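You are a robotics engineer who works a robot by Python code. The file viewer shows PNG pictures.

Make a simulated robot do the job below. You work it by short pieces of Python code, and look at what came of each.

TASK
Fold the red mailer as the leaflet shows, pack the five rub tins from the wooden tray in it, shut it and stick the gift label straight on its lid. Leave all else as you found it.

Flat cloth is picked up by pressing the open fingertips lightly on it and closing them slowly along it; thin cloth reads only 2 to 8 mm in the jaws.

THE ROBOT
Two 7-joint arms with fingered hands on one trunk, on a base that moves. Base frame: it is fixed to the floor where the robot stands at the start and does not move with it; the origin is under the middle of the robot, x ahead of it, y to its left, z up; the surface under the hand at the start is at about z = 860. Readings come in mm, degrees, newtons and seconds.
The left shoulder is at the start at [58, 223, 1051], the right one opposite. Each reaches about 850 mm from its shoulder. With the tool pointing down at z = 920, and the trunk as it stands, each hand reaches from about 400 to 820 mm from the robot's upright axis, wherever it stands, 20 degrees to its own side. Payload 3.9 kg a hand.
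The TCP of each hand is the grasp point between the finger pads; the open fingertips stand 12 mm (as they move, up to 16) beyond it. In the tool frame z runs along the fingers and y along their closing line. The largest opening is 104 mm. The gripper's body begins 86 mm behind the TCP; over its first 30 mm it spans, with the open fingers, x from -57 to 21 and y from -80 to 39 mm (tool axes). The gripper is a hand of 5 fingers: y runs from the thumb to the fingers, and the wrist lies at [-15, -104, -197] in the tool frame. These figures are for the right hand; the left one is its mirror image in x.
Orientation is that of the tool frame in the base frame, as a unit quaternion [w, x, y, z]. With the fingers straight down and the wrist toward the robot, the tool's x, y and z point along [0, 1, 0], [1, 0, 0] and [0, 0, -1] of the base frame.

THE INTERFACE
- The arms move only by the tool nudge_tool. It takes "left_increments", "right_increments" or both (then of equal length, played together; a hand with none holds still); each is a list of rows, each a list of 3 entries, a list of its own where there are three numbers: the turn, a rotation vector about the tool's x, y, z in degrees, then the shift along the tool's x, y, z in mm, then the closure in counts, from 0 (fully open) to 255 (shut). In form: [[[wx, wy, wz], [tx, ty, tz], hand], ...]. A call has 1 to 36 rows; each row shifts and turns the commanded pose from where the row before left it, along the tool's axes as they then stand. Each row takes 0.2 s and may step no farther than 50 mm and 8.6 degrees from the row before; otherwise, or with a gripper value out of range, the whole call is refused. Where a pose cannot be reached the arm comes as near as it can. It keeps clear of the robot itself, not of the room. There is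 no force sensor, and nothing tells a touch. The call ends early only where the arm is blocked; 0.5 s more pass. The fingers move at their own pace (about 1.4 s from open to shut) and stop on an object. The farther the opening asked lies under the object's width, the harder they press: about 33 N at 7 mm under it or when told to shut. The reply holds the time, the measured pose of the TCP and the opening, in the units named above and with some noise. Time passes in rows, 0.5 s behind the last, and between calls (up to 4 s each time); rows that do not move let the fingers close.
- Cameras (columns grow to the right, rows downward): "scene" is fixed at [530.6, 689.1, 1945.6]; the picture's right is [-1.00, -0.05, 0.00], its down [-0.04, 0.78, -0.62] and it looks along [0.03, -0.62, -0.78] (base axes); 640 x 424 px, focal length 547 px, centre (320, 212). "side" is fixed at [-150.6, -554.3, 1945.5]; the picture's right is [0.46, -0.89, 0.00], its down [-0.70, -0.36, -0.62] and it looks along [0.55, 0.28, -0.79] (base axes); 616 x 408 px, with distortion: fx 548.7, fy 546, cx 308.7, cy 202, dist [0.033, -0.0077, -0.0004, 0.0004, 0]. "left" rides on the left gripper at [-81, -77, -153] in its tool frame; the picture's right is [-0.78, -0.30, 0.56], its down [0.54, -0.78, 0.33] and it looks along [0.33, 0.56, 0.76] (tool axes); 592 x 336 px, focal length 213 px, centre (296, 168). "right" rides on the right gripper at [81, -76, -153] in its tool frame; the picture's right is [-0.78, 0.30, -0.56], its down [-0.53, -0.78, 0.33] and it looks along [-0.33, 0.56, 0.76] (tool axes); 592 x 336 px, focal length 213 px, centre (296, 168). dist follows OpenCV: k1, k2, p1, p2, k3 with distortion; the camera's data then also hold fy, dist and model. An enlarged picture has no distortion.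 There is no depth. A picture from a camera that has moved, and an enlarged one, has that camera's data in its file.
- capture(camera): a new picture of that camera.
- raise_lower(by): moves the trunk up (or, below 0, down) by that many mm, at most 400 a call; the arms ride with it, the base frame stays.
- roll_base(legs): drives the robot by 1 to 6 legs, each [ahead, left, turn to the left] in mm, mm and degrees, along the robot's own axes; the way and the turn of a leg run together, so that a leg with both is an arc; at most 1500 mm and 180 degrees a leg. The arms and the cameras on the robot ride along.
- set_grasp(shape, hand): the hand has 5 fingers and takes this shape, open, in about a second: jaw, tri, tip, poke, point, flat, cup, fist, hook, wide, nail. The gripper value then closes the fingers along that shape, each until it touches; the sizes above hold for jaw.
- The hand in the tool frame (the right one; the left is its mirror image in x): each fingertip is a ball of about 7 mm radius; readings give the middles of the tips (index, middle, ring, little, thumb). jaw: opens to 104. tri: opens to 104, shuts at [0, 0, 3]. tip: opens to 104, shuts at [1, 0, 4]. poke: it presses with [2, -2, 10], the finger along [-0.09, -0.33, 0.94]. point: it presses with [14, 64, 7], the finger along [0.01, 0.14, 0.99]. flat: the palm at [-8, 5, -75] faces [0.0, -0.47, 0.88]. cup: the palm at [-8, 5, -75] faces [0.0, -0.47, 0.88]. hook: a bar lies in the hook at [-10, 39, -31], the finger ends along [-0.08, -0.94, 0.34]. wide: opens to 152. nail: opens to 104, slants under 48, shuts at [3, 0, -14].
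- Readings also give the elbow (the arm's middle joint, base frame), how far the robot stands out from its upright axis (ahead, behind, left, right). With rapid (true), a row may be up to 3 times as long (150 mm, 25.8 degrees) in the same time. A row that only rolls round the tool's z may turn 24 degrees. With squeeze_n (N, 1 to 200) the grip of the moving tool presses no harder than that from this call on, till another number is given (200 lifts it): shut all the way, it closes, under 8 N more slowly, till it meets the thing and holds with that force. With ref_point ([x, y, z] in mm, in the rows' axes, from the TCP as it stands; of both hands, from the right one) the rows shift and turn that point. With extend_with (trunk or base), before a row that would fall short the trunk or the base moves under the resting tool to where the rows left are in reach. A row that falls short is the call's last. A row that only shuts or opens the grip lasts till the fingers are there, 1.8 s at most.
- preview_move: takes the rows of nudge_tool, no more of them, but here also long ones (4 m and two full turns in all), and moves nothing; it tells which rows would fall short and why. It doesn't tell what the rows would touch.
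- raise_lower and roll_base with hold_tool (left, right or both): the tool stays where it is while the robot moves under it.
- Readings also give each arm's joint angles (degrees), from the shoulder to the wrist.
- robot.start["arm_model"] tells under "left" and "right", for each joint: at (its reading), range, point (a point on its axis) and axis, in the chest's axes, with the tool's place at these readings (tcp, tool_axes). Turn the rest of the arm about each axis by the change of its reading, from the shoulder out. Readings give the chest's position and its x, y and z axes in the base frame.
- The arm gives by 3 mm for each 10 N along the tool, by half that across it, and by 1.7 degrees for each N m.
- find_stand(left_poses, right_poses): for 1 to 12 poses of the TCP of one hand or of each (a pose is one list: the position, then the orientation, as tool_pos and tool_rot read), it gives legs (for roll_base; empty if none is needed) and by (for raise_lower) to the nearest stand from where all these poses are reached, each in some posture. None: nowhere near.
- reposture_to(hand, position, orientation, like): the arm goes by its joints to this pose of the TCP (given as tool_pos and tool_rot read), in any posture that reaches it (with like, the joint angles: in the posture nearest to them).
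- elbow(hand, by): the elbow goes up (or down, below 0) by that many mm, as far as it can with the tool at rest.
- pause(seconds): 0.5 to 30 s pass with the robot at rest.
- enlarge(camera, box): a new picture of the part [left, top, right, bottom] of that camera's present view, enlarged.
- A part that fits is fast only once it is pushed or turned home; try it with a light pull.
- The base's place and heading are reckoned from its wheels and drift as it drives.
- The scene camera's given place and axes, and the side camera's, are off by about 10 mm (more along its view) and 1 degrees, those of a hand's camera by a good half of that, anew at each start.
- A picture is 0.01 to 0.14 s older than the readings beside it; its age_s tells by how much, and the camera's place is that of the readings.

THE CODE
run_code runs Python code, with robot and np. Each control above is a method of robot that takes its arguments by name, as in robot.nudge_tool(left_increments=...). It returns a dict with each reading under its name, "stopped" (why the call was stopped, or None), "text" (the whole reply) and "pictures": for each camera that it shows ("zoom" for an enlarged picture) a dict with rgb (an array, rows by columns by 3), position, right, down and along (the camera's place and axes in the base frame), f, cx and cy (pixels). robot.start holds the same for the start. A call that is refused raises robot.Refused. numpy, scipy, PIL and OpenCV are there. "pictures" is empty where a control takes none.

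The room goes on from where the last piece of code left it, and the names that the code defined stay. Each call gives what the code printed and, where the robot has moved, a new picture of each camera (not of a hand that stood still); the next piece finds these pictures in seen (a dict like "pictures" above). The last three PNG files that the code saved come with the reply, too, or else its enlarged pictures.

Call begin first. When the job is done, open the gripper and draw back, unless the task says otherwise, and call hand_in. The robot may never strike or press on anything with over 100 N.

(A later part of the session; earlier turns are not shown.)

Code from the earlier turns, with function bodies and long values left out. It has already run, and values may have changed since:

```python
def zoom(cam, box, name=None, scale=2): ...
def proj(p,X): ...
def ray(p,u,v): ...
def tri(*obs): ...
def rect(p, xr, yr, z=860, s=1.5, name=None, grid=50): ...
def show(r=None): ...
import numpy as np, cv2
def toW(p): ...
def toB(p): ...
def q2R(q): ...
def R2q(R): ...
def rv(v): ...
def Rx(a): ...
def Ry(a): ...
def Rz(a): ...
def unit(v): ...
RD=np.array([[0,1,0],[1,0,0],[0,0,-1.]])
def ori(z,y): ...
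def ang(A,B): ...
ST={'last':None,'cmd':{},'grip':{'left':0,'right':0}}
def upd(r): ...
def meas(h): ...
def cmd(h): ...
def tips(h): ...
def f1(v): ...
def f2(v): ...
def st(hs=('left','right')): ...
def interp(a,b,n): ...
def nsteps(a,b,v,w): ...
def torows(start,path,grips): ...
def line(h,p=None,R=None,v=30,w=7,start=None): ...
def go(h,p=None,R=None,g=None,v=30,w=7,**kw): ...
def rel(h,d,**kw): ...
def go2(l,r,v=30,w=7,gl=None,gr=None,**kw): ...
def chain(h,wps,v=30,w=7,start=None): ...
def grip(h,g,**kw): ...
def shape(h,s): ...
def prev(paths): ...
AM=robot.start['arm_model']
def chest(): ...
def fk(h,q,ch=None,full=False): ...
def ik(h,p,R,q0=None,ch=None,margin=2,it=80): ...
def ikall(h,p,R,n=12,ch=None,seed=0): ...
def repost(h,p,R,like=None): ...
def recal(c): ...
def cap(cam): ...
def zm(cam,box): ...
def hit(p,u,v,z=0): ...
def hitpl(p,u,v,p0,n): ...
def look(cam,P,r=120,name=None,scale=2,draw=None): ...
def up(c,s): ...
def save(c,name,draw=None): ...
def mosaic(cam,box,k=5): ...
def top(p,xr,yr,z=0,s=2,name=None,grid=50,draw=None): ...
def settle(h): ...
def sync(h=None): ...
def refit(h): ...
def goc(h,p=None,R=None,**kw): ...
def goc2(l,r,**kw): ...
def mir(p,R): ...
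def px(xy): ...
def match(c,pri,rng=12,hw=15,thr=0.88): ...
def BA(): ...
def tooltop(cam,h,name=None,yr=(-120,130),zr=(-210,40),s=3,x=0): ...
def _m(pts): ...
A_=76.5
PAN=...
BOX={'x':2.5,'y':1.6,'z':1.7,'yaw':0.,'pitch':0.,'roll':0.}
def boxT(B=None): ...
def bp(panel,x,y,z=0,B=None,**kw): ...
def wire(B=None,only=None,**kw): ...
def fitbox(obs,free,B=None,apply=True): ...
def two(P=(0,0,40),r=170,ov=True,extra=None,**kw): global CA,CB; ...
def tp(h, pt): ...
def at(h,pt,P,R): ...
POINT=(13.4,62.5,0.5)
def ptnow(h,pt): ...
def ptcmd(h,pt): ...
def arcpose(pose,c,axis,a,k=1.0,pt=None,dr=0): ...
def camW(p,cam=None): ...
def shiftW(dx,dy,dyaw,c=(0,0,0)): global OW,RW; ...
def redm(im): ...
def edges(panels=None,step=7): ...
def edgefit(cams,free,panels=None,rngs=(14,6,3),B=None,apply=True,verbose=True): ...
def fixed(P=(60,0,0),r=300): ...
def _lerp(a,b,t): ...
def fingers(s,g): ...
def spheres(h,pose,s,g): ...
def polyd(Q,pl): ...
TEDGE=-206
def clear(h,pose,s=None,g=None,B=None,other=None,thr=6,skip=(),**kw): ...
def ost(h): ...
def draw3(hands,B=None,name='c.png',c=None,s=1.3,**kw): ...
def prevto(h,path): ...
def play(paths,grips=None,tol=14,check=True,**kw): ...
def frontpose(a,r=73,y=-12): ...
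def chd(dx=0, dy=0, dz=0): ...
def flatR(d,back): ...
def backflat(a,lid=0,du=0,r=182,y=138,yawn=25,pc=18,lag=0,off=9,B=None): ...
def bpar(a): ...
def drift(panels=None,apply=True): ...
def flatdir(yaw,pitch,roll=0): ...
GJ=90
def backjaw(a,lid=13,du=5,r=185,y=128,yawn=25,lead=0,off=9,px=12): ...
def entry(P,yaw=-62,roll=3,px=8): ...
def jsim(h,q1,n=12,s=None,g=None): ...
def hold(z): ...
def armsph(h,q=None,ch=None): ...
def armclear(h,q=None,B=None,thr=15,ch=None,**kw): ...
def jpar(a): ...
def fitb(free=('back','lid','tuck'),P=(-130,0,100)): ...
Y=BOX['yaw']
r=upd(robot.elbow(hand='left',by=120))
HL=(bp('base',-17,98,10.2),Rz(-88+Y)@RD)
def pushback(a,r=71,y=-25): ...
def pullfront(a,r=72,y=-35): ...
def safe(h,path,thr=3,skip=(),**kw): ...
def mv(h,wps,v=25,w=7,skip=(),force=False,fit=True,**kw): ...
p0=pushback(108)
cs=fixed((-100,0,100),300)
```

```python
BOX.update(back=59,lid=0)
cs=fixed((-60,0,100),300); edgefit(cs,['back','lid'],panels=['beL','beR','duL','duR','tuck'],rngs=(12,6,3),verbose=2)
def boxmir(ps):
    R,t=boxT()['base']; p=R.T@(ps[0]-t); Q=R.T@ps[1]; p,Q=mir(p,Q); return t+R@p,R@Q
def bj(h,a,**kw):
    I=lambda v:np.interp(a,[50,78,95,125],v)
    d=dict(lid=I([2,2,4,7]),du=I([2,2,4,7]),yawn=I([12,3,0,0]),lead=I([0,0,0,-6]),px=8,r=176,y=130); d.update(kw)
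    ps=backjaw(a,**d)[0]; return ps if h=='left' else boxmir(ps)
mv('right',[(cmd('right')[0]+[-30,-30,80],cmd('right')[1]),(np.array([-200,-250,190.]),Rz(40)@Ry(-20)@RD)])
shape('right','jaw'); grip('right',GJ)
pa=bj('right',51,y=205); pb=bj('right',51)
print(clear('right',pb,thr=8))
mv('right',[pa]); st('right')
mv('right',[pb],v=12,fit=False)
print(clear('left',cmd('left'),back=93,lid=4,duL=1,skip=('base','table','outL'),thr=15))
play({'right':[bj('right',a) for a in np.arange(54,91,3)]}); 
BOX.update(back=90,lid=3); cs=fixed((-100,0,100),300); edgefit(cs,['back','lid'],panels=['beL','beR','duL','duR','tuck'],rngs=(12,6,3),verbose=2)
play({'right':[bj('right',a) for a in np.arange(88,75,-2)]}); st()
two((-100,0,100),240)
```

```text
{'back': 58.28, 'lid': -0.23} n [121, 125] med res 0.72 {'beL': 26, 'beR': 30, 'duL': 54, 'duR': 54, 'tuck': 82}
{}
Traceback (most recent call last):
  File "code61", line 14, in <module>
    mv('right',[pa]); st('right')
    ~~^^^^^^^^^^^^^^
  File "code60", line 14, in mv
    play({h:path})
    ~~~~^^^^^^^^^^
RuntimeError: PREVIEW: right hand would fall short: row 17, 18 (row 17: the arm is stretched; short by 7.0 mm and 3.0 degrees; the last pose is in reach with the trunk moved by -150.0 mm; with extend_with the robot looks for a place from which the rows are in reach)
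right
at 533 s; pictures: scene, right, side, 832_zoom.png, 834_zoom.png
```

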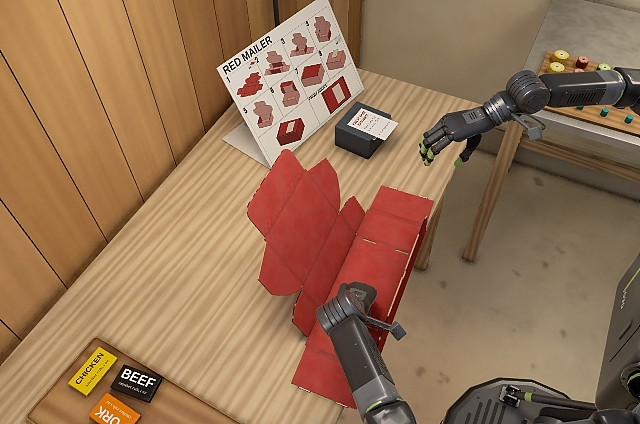

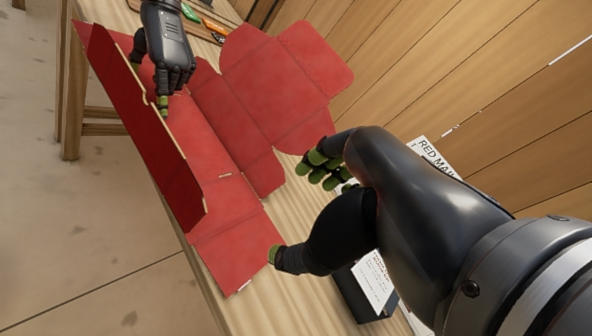

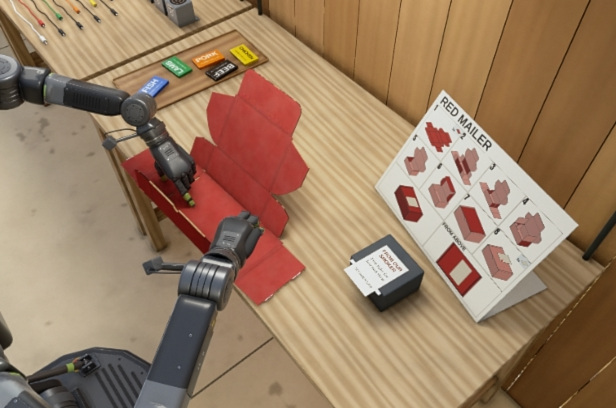

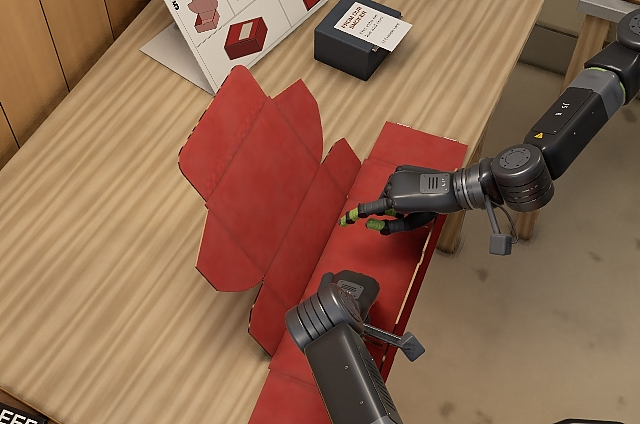

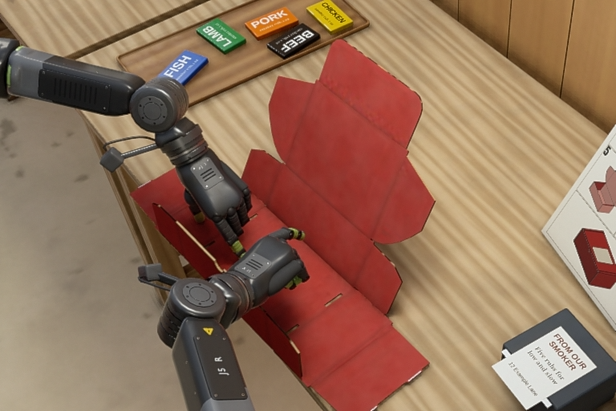

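```python
rel('left',[0,0,12],v=5)
cl=cmd('left')
r=upd(robot.roll_base(legs=[[70,0,0]],hold_tool='left')); print(r['stopped'],r['robot x, y, heading'],f1(meas('left')[0]-cl[0])); sync()
goc('left',HL[0]+[0,0,10],HL[1]); go('left',[HL[0][0],HL[0][1],7],v=4)
mv('right',[pa]); st()
mv('right',[pb],v=12,fit=False)
print(clear('left',cmd('left'),back=93,lid=4,duL=1,skip=('base','table','outL'),thr=15))
play({'right':[bj('right',a) for a in np.arange(54,91,3)]}); 
BOX.update(back=90,lid=3); cs=fixed((-100,0,100),300); edgefit(cs,['back','lid'],panels=['beL','beR','duL','duR','tuck'],rngs=(12,6,3),verbose=2)
play({'right':[bj('right',a) for a in np.arange(88,75,-2)]}); st()
two((-100,0,100),240)
```

```text
None [30.2, 237.7, -23.9] [-1.4, 0.9, 0.5]
left tip p [-165.5, 96.8, 11.1] err [1.2, -1.6, 4.1] aerr 0.9 z [-0.0, -0.02, -1.0] y [0.1, -0.99, 0.01] w 87.5 q [89, 44, -102, 100, 109, -44, -40] elb [-340, 435, 282]
right jaw p [23.4, -200.8, 154.1] err [-1.1, -0.1, -0.1] aerr 0.1 z [-0.06, 0.97, 0.24] y [0.8, 0.19, -0.57] w 67.6 q [61, 39, -50, 53, 141, -59, 41] elb [-359, -416, 171]
{'duL:wr': 10.9}
{'back': 91.67, 'lid': 0.31} n [84, 97] med res 0.80 {'beL': 20, 'beR': 10, 'duL': 47, 'duR': 31, 'tuck': 73}
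left tip p [-164.9, 96.2, 12.1] err [1.8, -2.2, 5.1] aerr 0.7 z [-0.0, -0.01, -1.0] y [0.1, -0.99, 0.01] w 85.7 q [89, 44, -102, 100, 109, -45, -40] elb [-339, 440, 282]
right jaw p [-49.4, -133.0, 174.3] err [-0.6, -1.5, 1.1] aerr 0.2 z [-0.19, 0.98, 0.09] y [0.96, 0.21, -0.2] w 68.3 q [49, 44, -42, 80, 137, -45, 24] elb [-401, -437, 143]
at 566 s; pictures: scene, right, left, side, a.png, b.png
```

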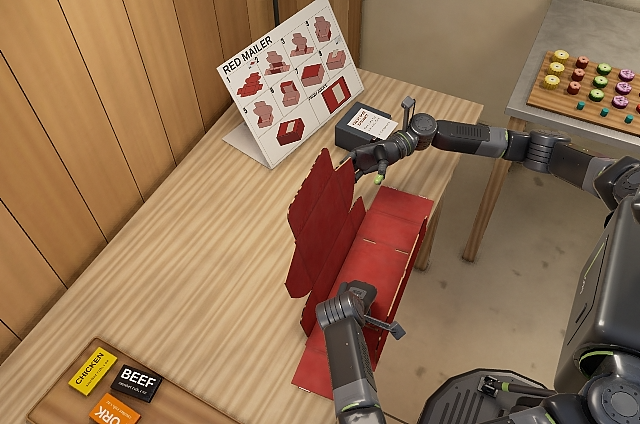

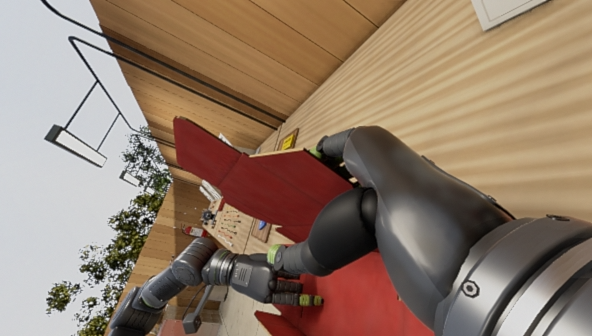

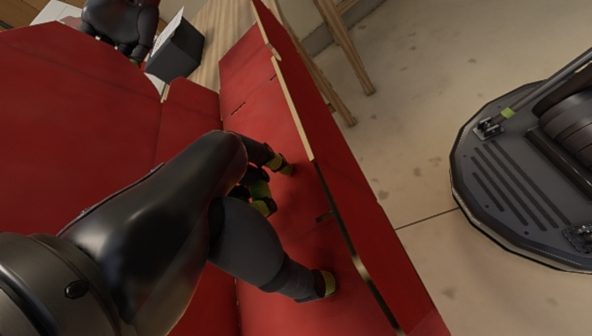

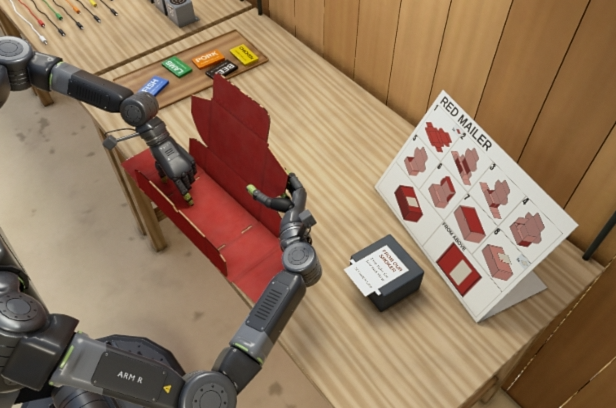

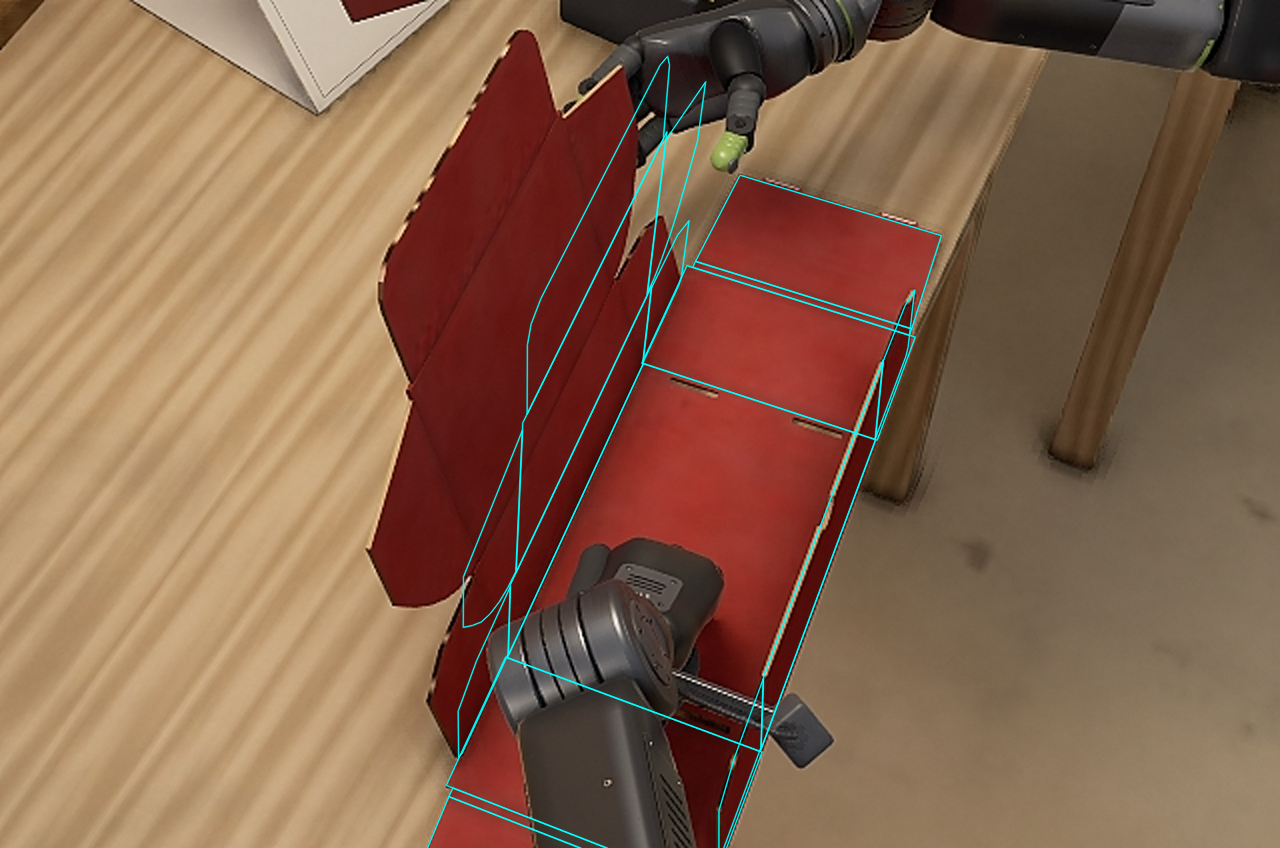

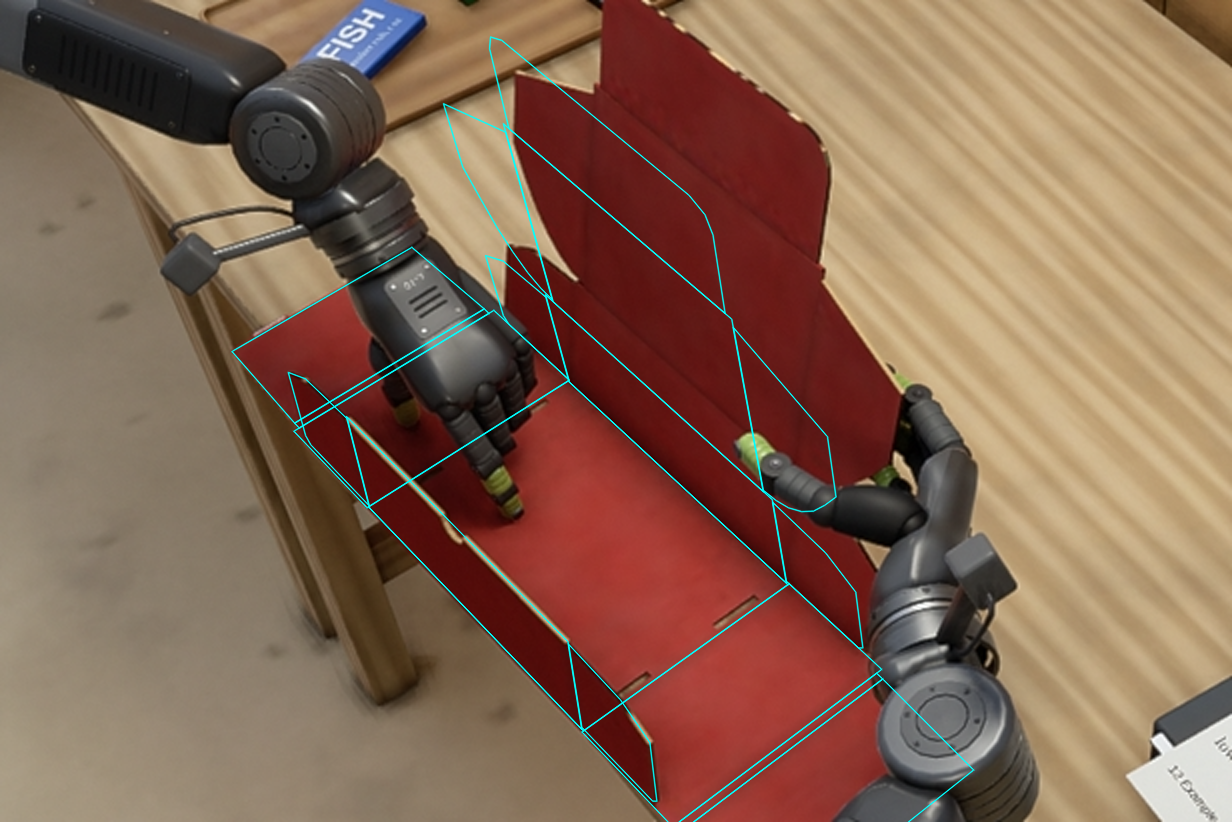

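```python
play({'right':[bj('right',a) for a in np.arange(73,53,-3)]})
BOX.update(back=63,lid=0); cs=fixed((-60,0,100),300); edgefit(cs,['x','y','yaw'],panels=['inL','inR','outL','outR']); edgefit(cs,['back','lid'],panels=['beL','beR','duL','duR','tuck'],rngs=(20,12,6,3),verbose=2)
Y=BOX['yaw']
rel('left',[0,0,20],v=8); rel('left',[0,0,100]); refit('left')
shape('left','point')
def hold(h,z,x=40,y=55,yaw=-3,tilt=-5):
    s=1 if h=='right' else -1
    return at(h,POINT,bp('base',x,s*y,z-1.7),Rz(BOX['yaw']+s*yaw)@Ry(tilt)@RD)
mv('left',[hold('left',125)]); mv('left',[hold('left',25)],v=15,skip=('front',))
go('left',*hold('left',9),v=5); go('left',*hold('left',3),v=3); st()
B=dict(BOX,back=119,lid=7); print(armclear('left',B=B,thr=40),clear('left',cmd('left'),B=B,skip=('base','table'),thr=15))
```

```text
{'x': -142.69, 'y': -0.25, 'yaw': 3.94} n [67, 39] med res 0.45 
{'back': 72.45, 'lid': 0.15} n [104, 116] med res 0.80 {'beL': 33, 'beR': 32, 'duL': 54, 'duR': 28, 'tuck': 73}
left point p [-163.1, -50.3, -0.4] err [-0.6, -3.7, 1.5] aerr 1.1 z [0.1, 0.01, -0.99] y [0.99, 0.12, 0.11] w 0.0 q [96, 4, -115, 104, 46, -82, 119] elb [-258, 223, 316]
right jaw p [10.5, -128.0, 160.7] err [-0.9, -1.5, 2.6] aerr 0.3 z [-0.08, 0.97, 0.23] y [0.83, 0.2, -0.52] w 68.3 q [58, 38, -52, 65, 138, -47, 43] elb [-365, -414, 162]
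{'tuck:arm': -10.0} {'front:palm': 3.4, 'front:t1': 1.0}
at 587 s; pictures: scene, right, left, side, 875_zoom.png, 877_zoom.png
```

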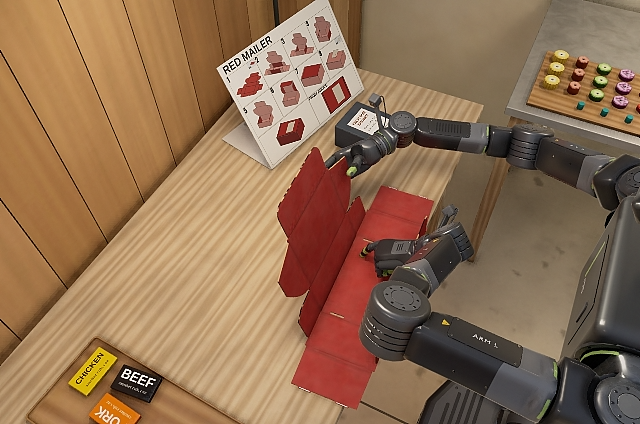

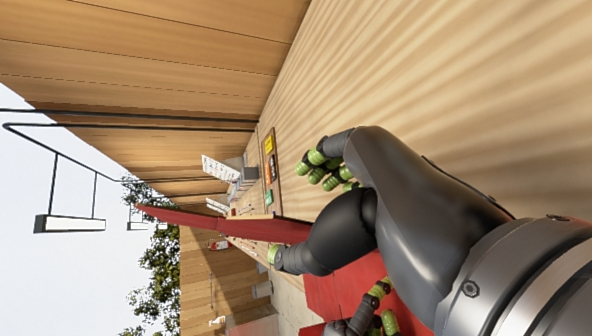

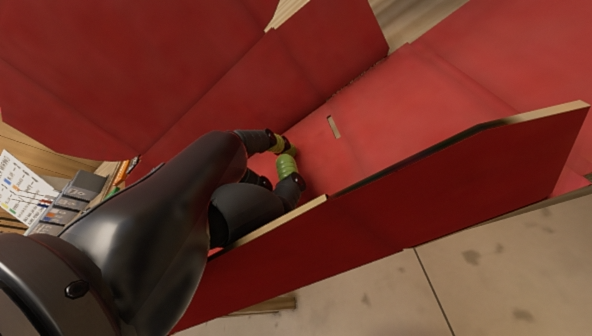

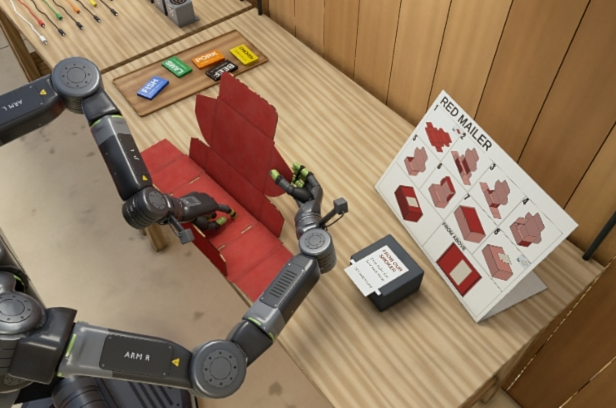

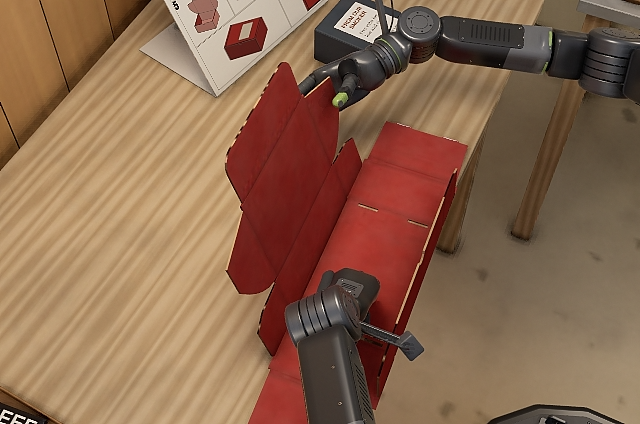

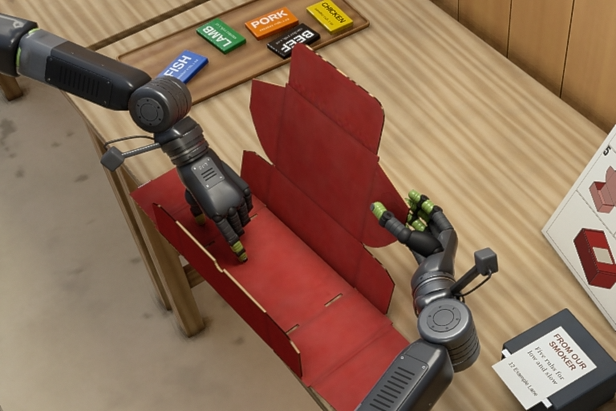

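```python
print(ST['last']['left_fingertips'][0],f1(tips('left')[0]))
rel('left',[0,0,-2]); r=upd(robot.elbow(hand='left',by=-110)); st('left'); print(ST['last']['left_fingertips'][0],f1(tips('left')[0]),armclear('left',B=B,thr=40))
play({'right':[bj('right',a) for a in np.arange(58,116.1,2.9)]}); st()
upd(robot.pause(seconds=12))
BOX.update(back=117,lid=5)
cA=look('scene',(-130,0,100),200,'a.png',draw=wire()); cB=look('side',(-130,0,100),200,'b.png',draw=wire())
```

```text
[-14.5, 63.0, -0.2] [-99.2, -57.3, 6.5]
left point p [-161.5, -49.2, 0.2] err [1.0, -2.6, 4.1] aerr 1.4 z [0.11, 0.01, -0.99] y [0.99, 0.12, 0.11] w 0.0 q [77, 9, -95, 104, 31, -96, 102] elb [-277, 258, 211]
[-14.5, 63.0, -0.2] [-97.7, -56.2, 7.4] {'lid:arm': 34.7, 'tuck:arm': 20.8, 'duL:arm': 38.7}
left point p [-161.3, -48.9, 0.2] err [1.2, -2.3, 4.1] aerr 1.5 z [0.11, 0.01, -0.99] y [0.99, 0.12, 0.11] w 0.0 q [77, 9, -95, 104, 31, -96, 102] elb [-276, 254, 208]
right jaw p [-168.9, -143.1, 137.7] err [-0.3, -1.0, 2.7] aerr 0.4 z [-0.18, 0.98, -0.07] y [0.86, 0.19, 0.46] w 67.8 q [17, 40, -16, 97, 141, -50, -24] elb [-508, -428, 54]
at 606 s; pictures: scene, right, side, a.png, b.png
```

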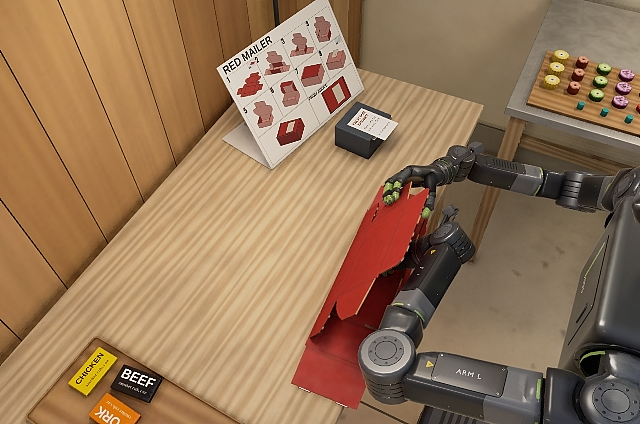

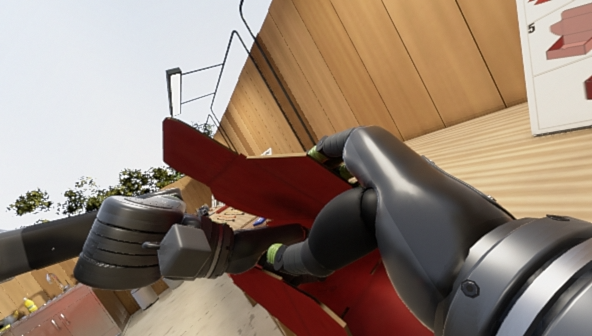

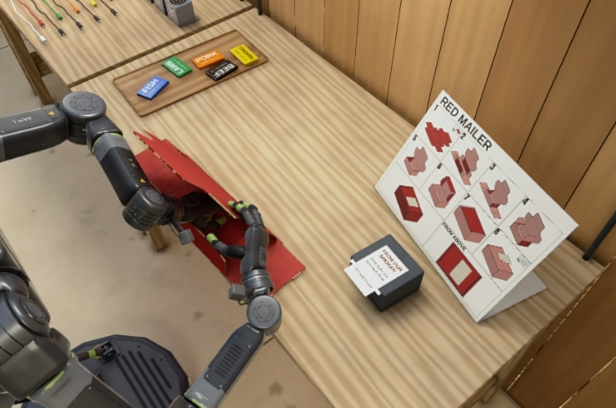

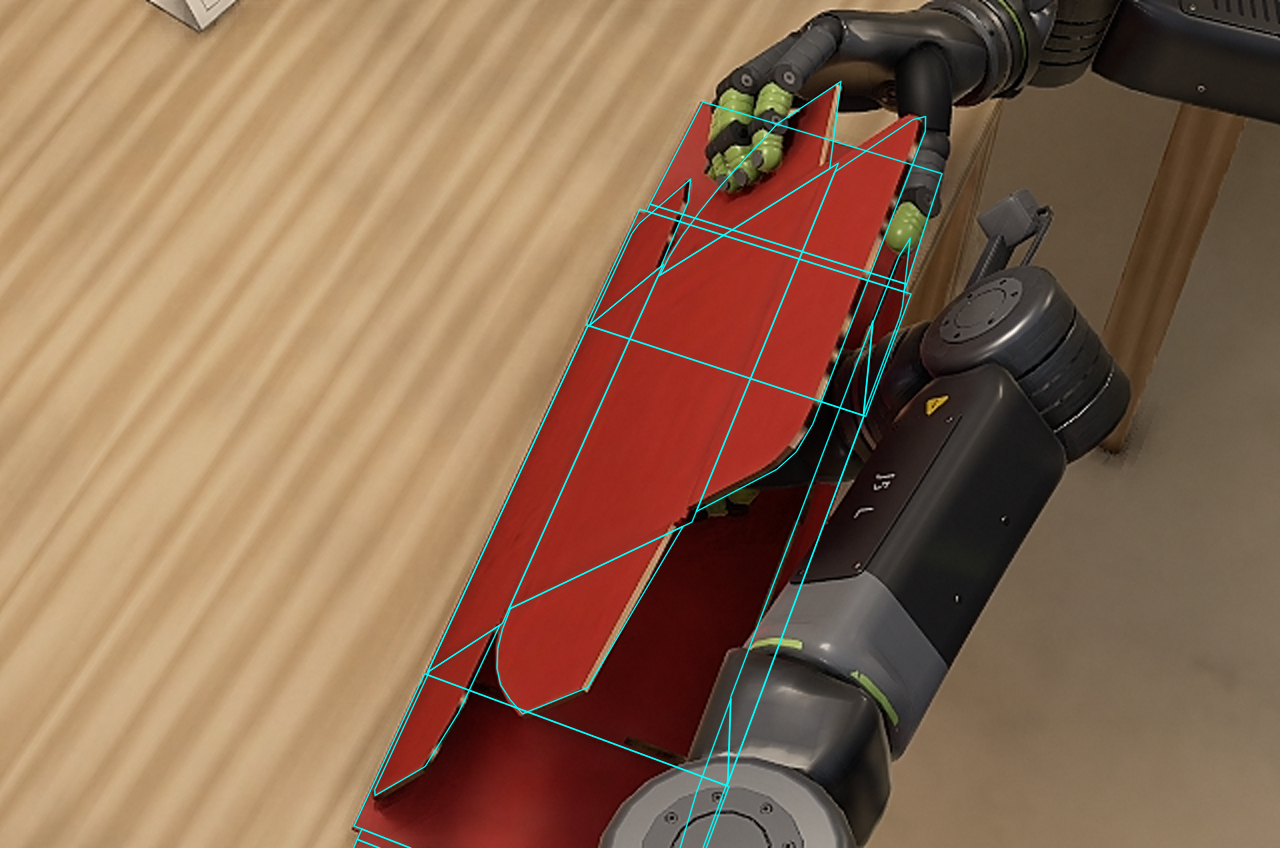

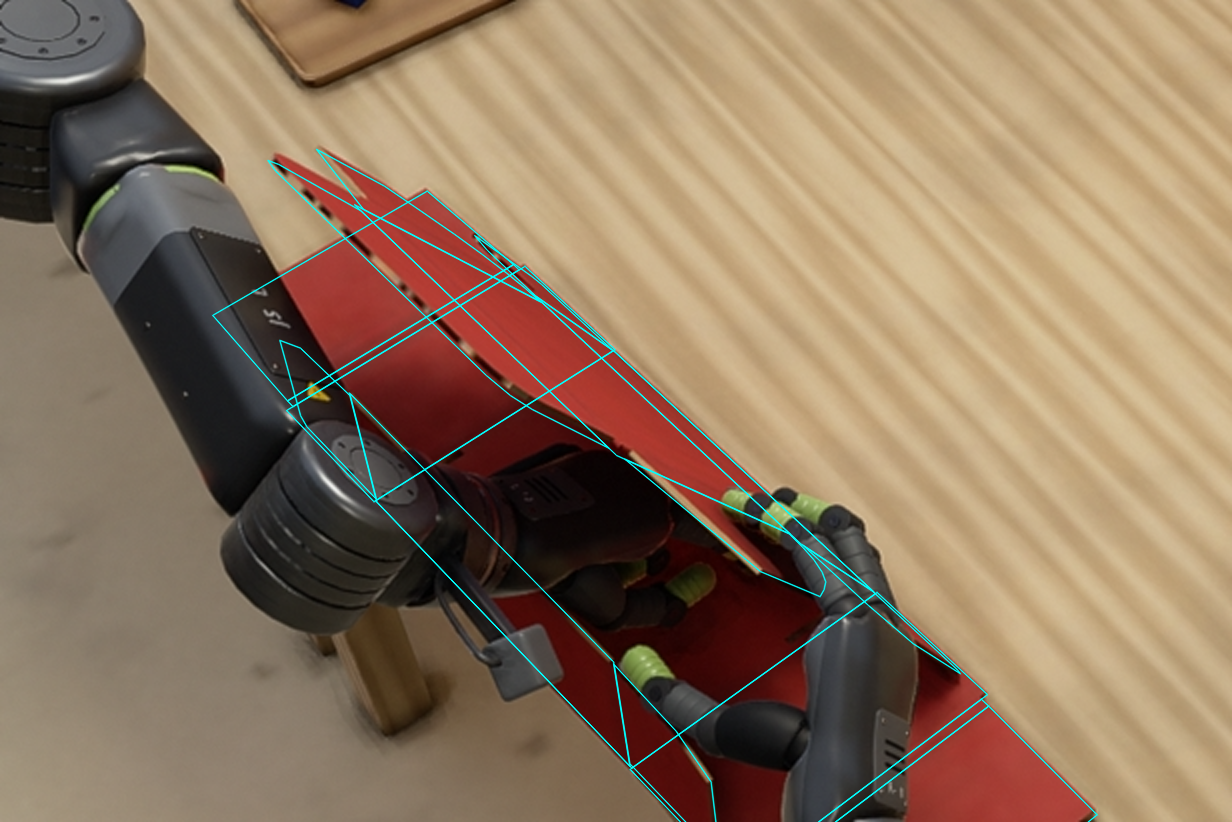

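```python
play({'right':[bj('right',a) for a in np.arange(113,79,-3)]}); play({'right':line('right',*bj('right',80,y=215),v=12)}); refit('right')
BOX.update(back=91,lid=0.5); cs=fixed((-100,0,100),300); edgefit(cs,['x','y','yaw'],panels=['inL','inR','outL','outR']); edgefit(cs,['back','lid'],panels=['beL','beR','duL','duR','tuck'],rngs=(20,12,6,3),verbose=2)
two((-130,0,100),240); save(up(cap('left'),2),'c.png',wire()); st()
```

```text
{'x': -142.73, 'y': 0.88, 'yaw': 3.96} n [60, 75] med res 0.39 
{'back': 91.55, 'lid': 0.9} n [100, 114] med res 0.63 {'beL': 24, 'beR': 17, 'duL': 48, 'duR': 49, 'tuck': 76}
left point p [-160.6, -49.1, 0.5] err [1.9, -2.5, 4.4] aerr 1.5 z [0.11, 0.01, -0.99] y [0.99, 0.12, 0.11] w 96.0 q [77, 9, -95, 104, 30, -96, 102] elb [-275, 254, 208]
right jaw p [-60.9, -218.8, 175.4] err [-1.5, -0.0, 1.1] aerr 0.2 z [-0.19, 0.98, 0.06] y [0.97, 0.2, -0.13] w 67.6 q [44, 48, -32, 74, 140, -57, 17] elb [-429, -456, 137]
at 612 s; pictures: scene, right, left, side, a.png, b.png, c.png
```

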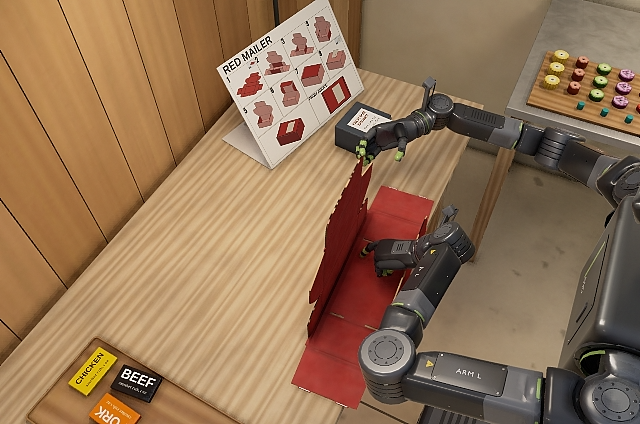

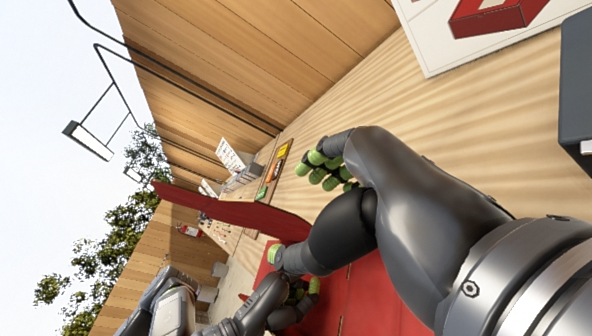

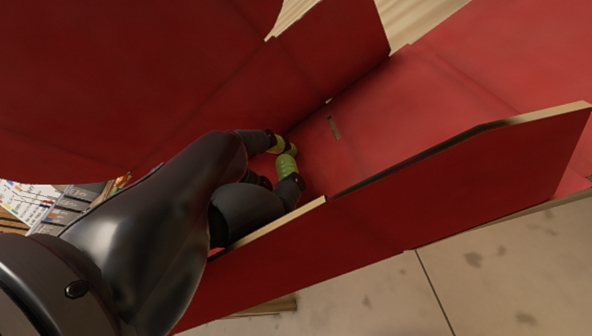

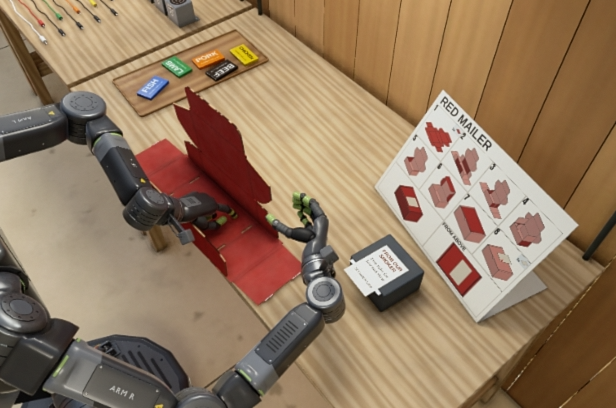

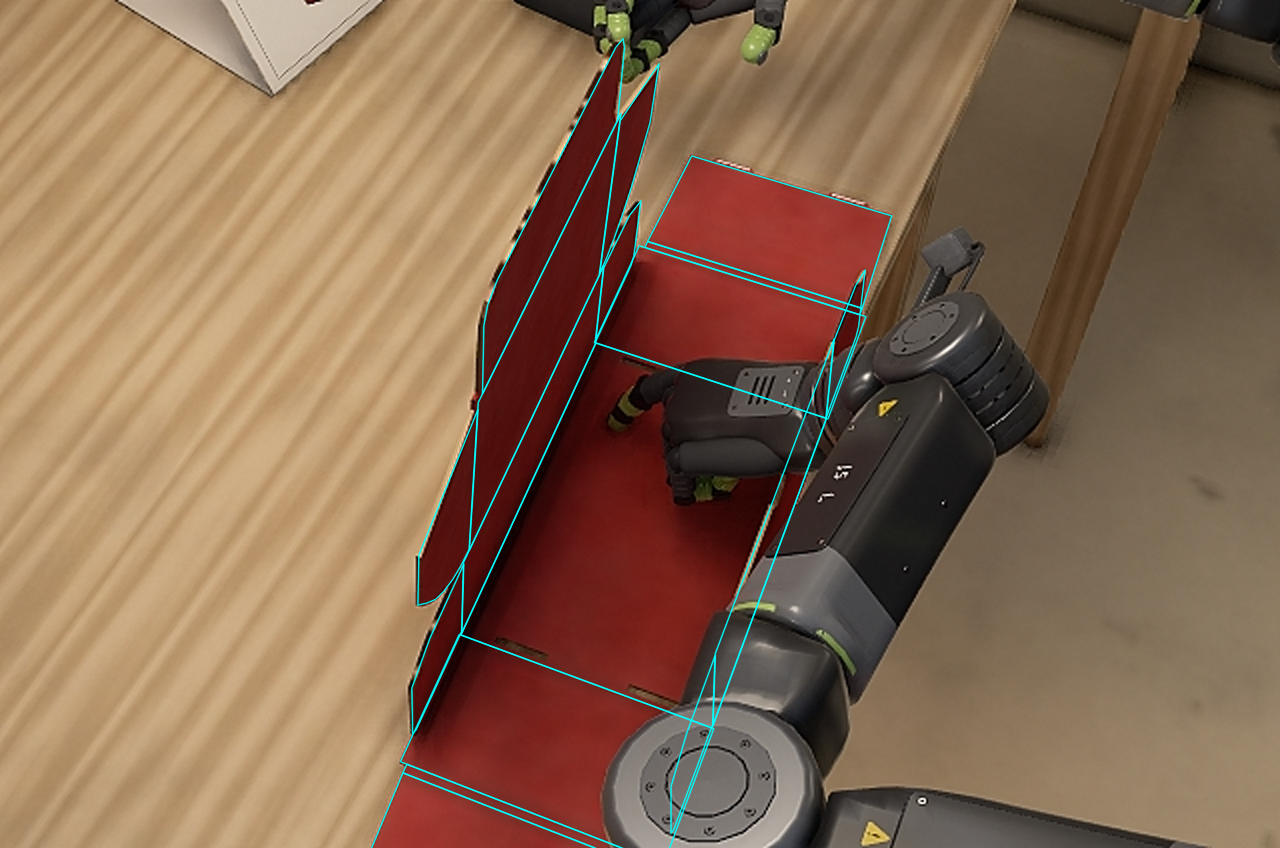

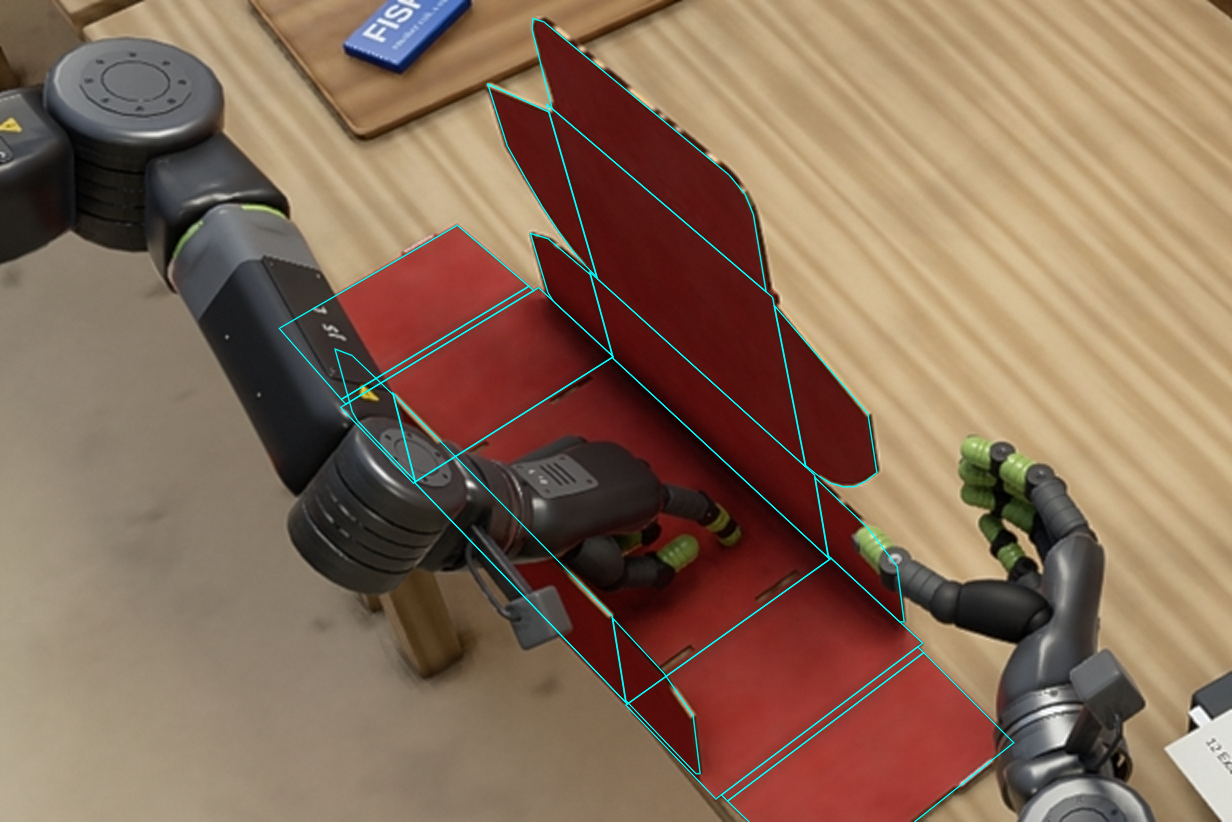

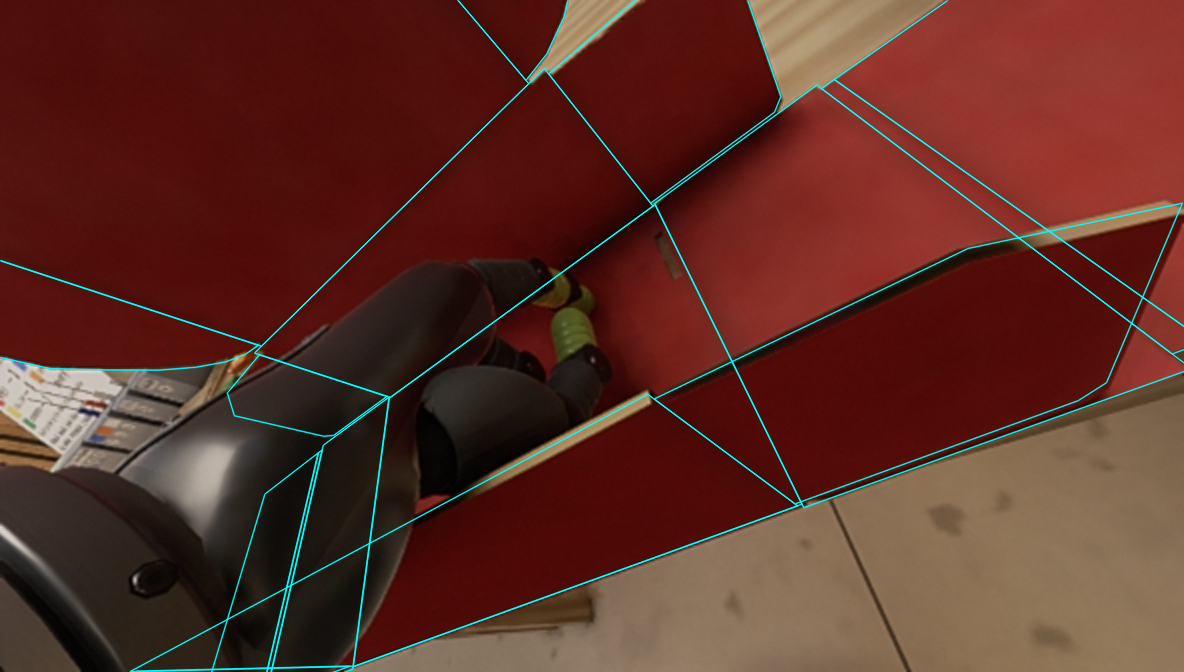

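```python
lib10=r'''
from scipy.optimize import minimize
_SC={}
def tsph(h,s,g):
    if (h,s,g) not in _SC: _SC[h,s,g]=spheres(h,(np.zeros(3),np.eye(3)),s,g)
    return _SC[h,s,g]
OBST=[]  # boxes: (centre, half sizes, yaw)
def fastclear(h,pose,s,g,T,contact=(),oth=None,panels=None,detail=False):
    P0,r,N=tsph(h,s,g); P=pose[0]+P0@pose[1].T; best=(99,'')
    for k,(R,t) in T.items():
        if panels and k not in panels: continue
        Q=(P-t)@R; pl=np.array(PAN[k][3]); lo=pl.min(0); hi=pl.max(0)
        rough=np.sqrt((np.maximum(np.maximum(lo-Q[:,:2],Q[:,:2]-hi),0)**2).sum(1)+(Q[:,2]+.85)**2)-r
        m=rough<25
        for kk,nn in contact:
            if kk==k: m&=~np.isin(N,nn)
        if m.any():
            d=polyd(Q[m],pl)-r[m]; i=d.argmin()
            if d[i]<best[0]: best=(d[i],k+':'+N[m][i])
    m=np.ones(len(P),bool)
    for kk,nn in contact:
        if kk=='table': m&=~np.isin(N,nn)
    d=(np.where(P[:,2]>0,np.hypot(np.maximum(TEDGE-P[:,0],0),P[:,2]),TEDGE-P[:,0])-r)[m]; i=d.argmin()
    if d[i]<best[0]: best=(d[i],'table:'+N[m][i])
    for c,hs,yw in OBST:
        Q=(P-c)@Rz(yw); d=np.linalg.norm(np.maximum(np.abs(Q)-hs,0),axis=1)-r-8; i=d.argmin()
        if d[i]<best[0]: best=(d[i],'obst:'+N[i])
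    if oth is not None:
        D=cdist(P[::2],oth[0])-r[::2,None]-oth[1][None]; d=D.min()-8
        if d<best[0]: best=(d,'other:'+N[::2][D.min(1).argmin()])
    return best if detail else best[0]
from scipy.spatial.distance import cdist
def othsph(h,pose=None,s=None,g=None,arm=True):
    a=ost(h); P,r,N=spheres(h,pose or a[0],s or a[1],a[2] if g is None else g); P=P[::2]; r=r[::2]
    if arm:
        q=ST['last'][h+'_joint angles'] if pose is None else ik(h,*pose)[0]; Pa,ra=armsph(h,q); P=np.vstack([P,Pa]); r=np.r_[r,ra]
    return P,r
def wristd(h,pose,ch=None):
    cp,cR=ch or chest(); return np.linalg.norm(pose[0]+pose[1]@tp(h,(-15,-104,-197))-(cp+cR@np.array(AM[h]['point'][1])))
def cem(f,x0,sig,n=60,it=14,seed=0):
    rng=np.random.default_rng(seed); m=np.array(x0,float); s=np.array(sig,float); best=(f(m),m.copy())
    for i in range(it):
        X=m+s*rng.standard_normal((n,len(m))); X[0]=best[1]; v=np.array([f(x) for x in X]); o=np.argsort(v)[:max(6,n//6)]
        if v[o[0]]<best[0]: best=(v[o[0]],X[o[0]].copy())
        m=X[o].mean(0); s=0.6*X[o].std(0)+0.4*s
    return best
'''
open('lib10.py','w').write(lib10); exec(lib10)
# where is the dispenser
cA=look('scene',(50,-380,40),110,'a.png'); cB=look('side',(50,-380,40),110,'b.png')
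```

```text
at 612 s; pictures: a.png, b.png
```

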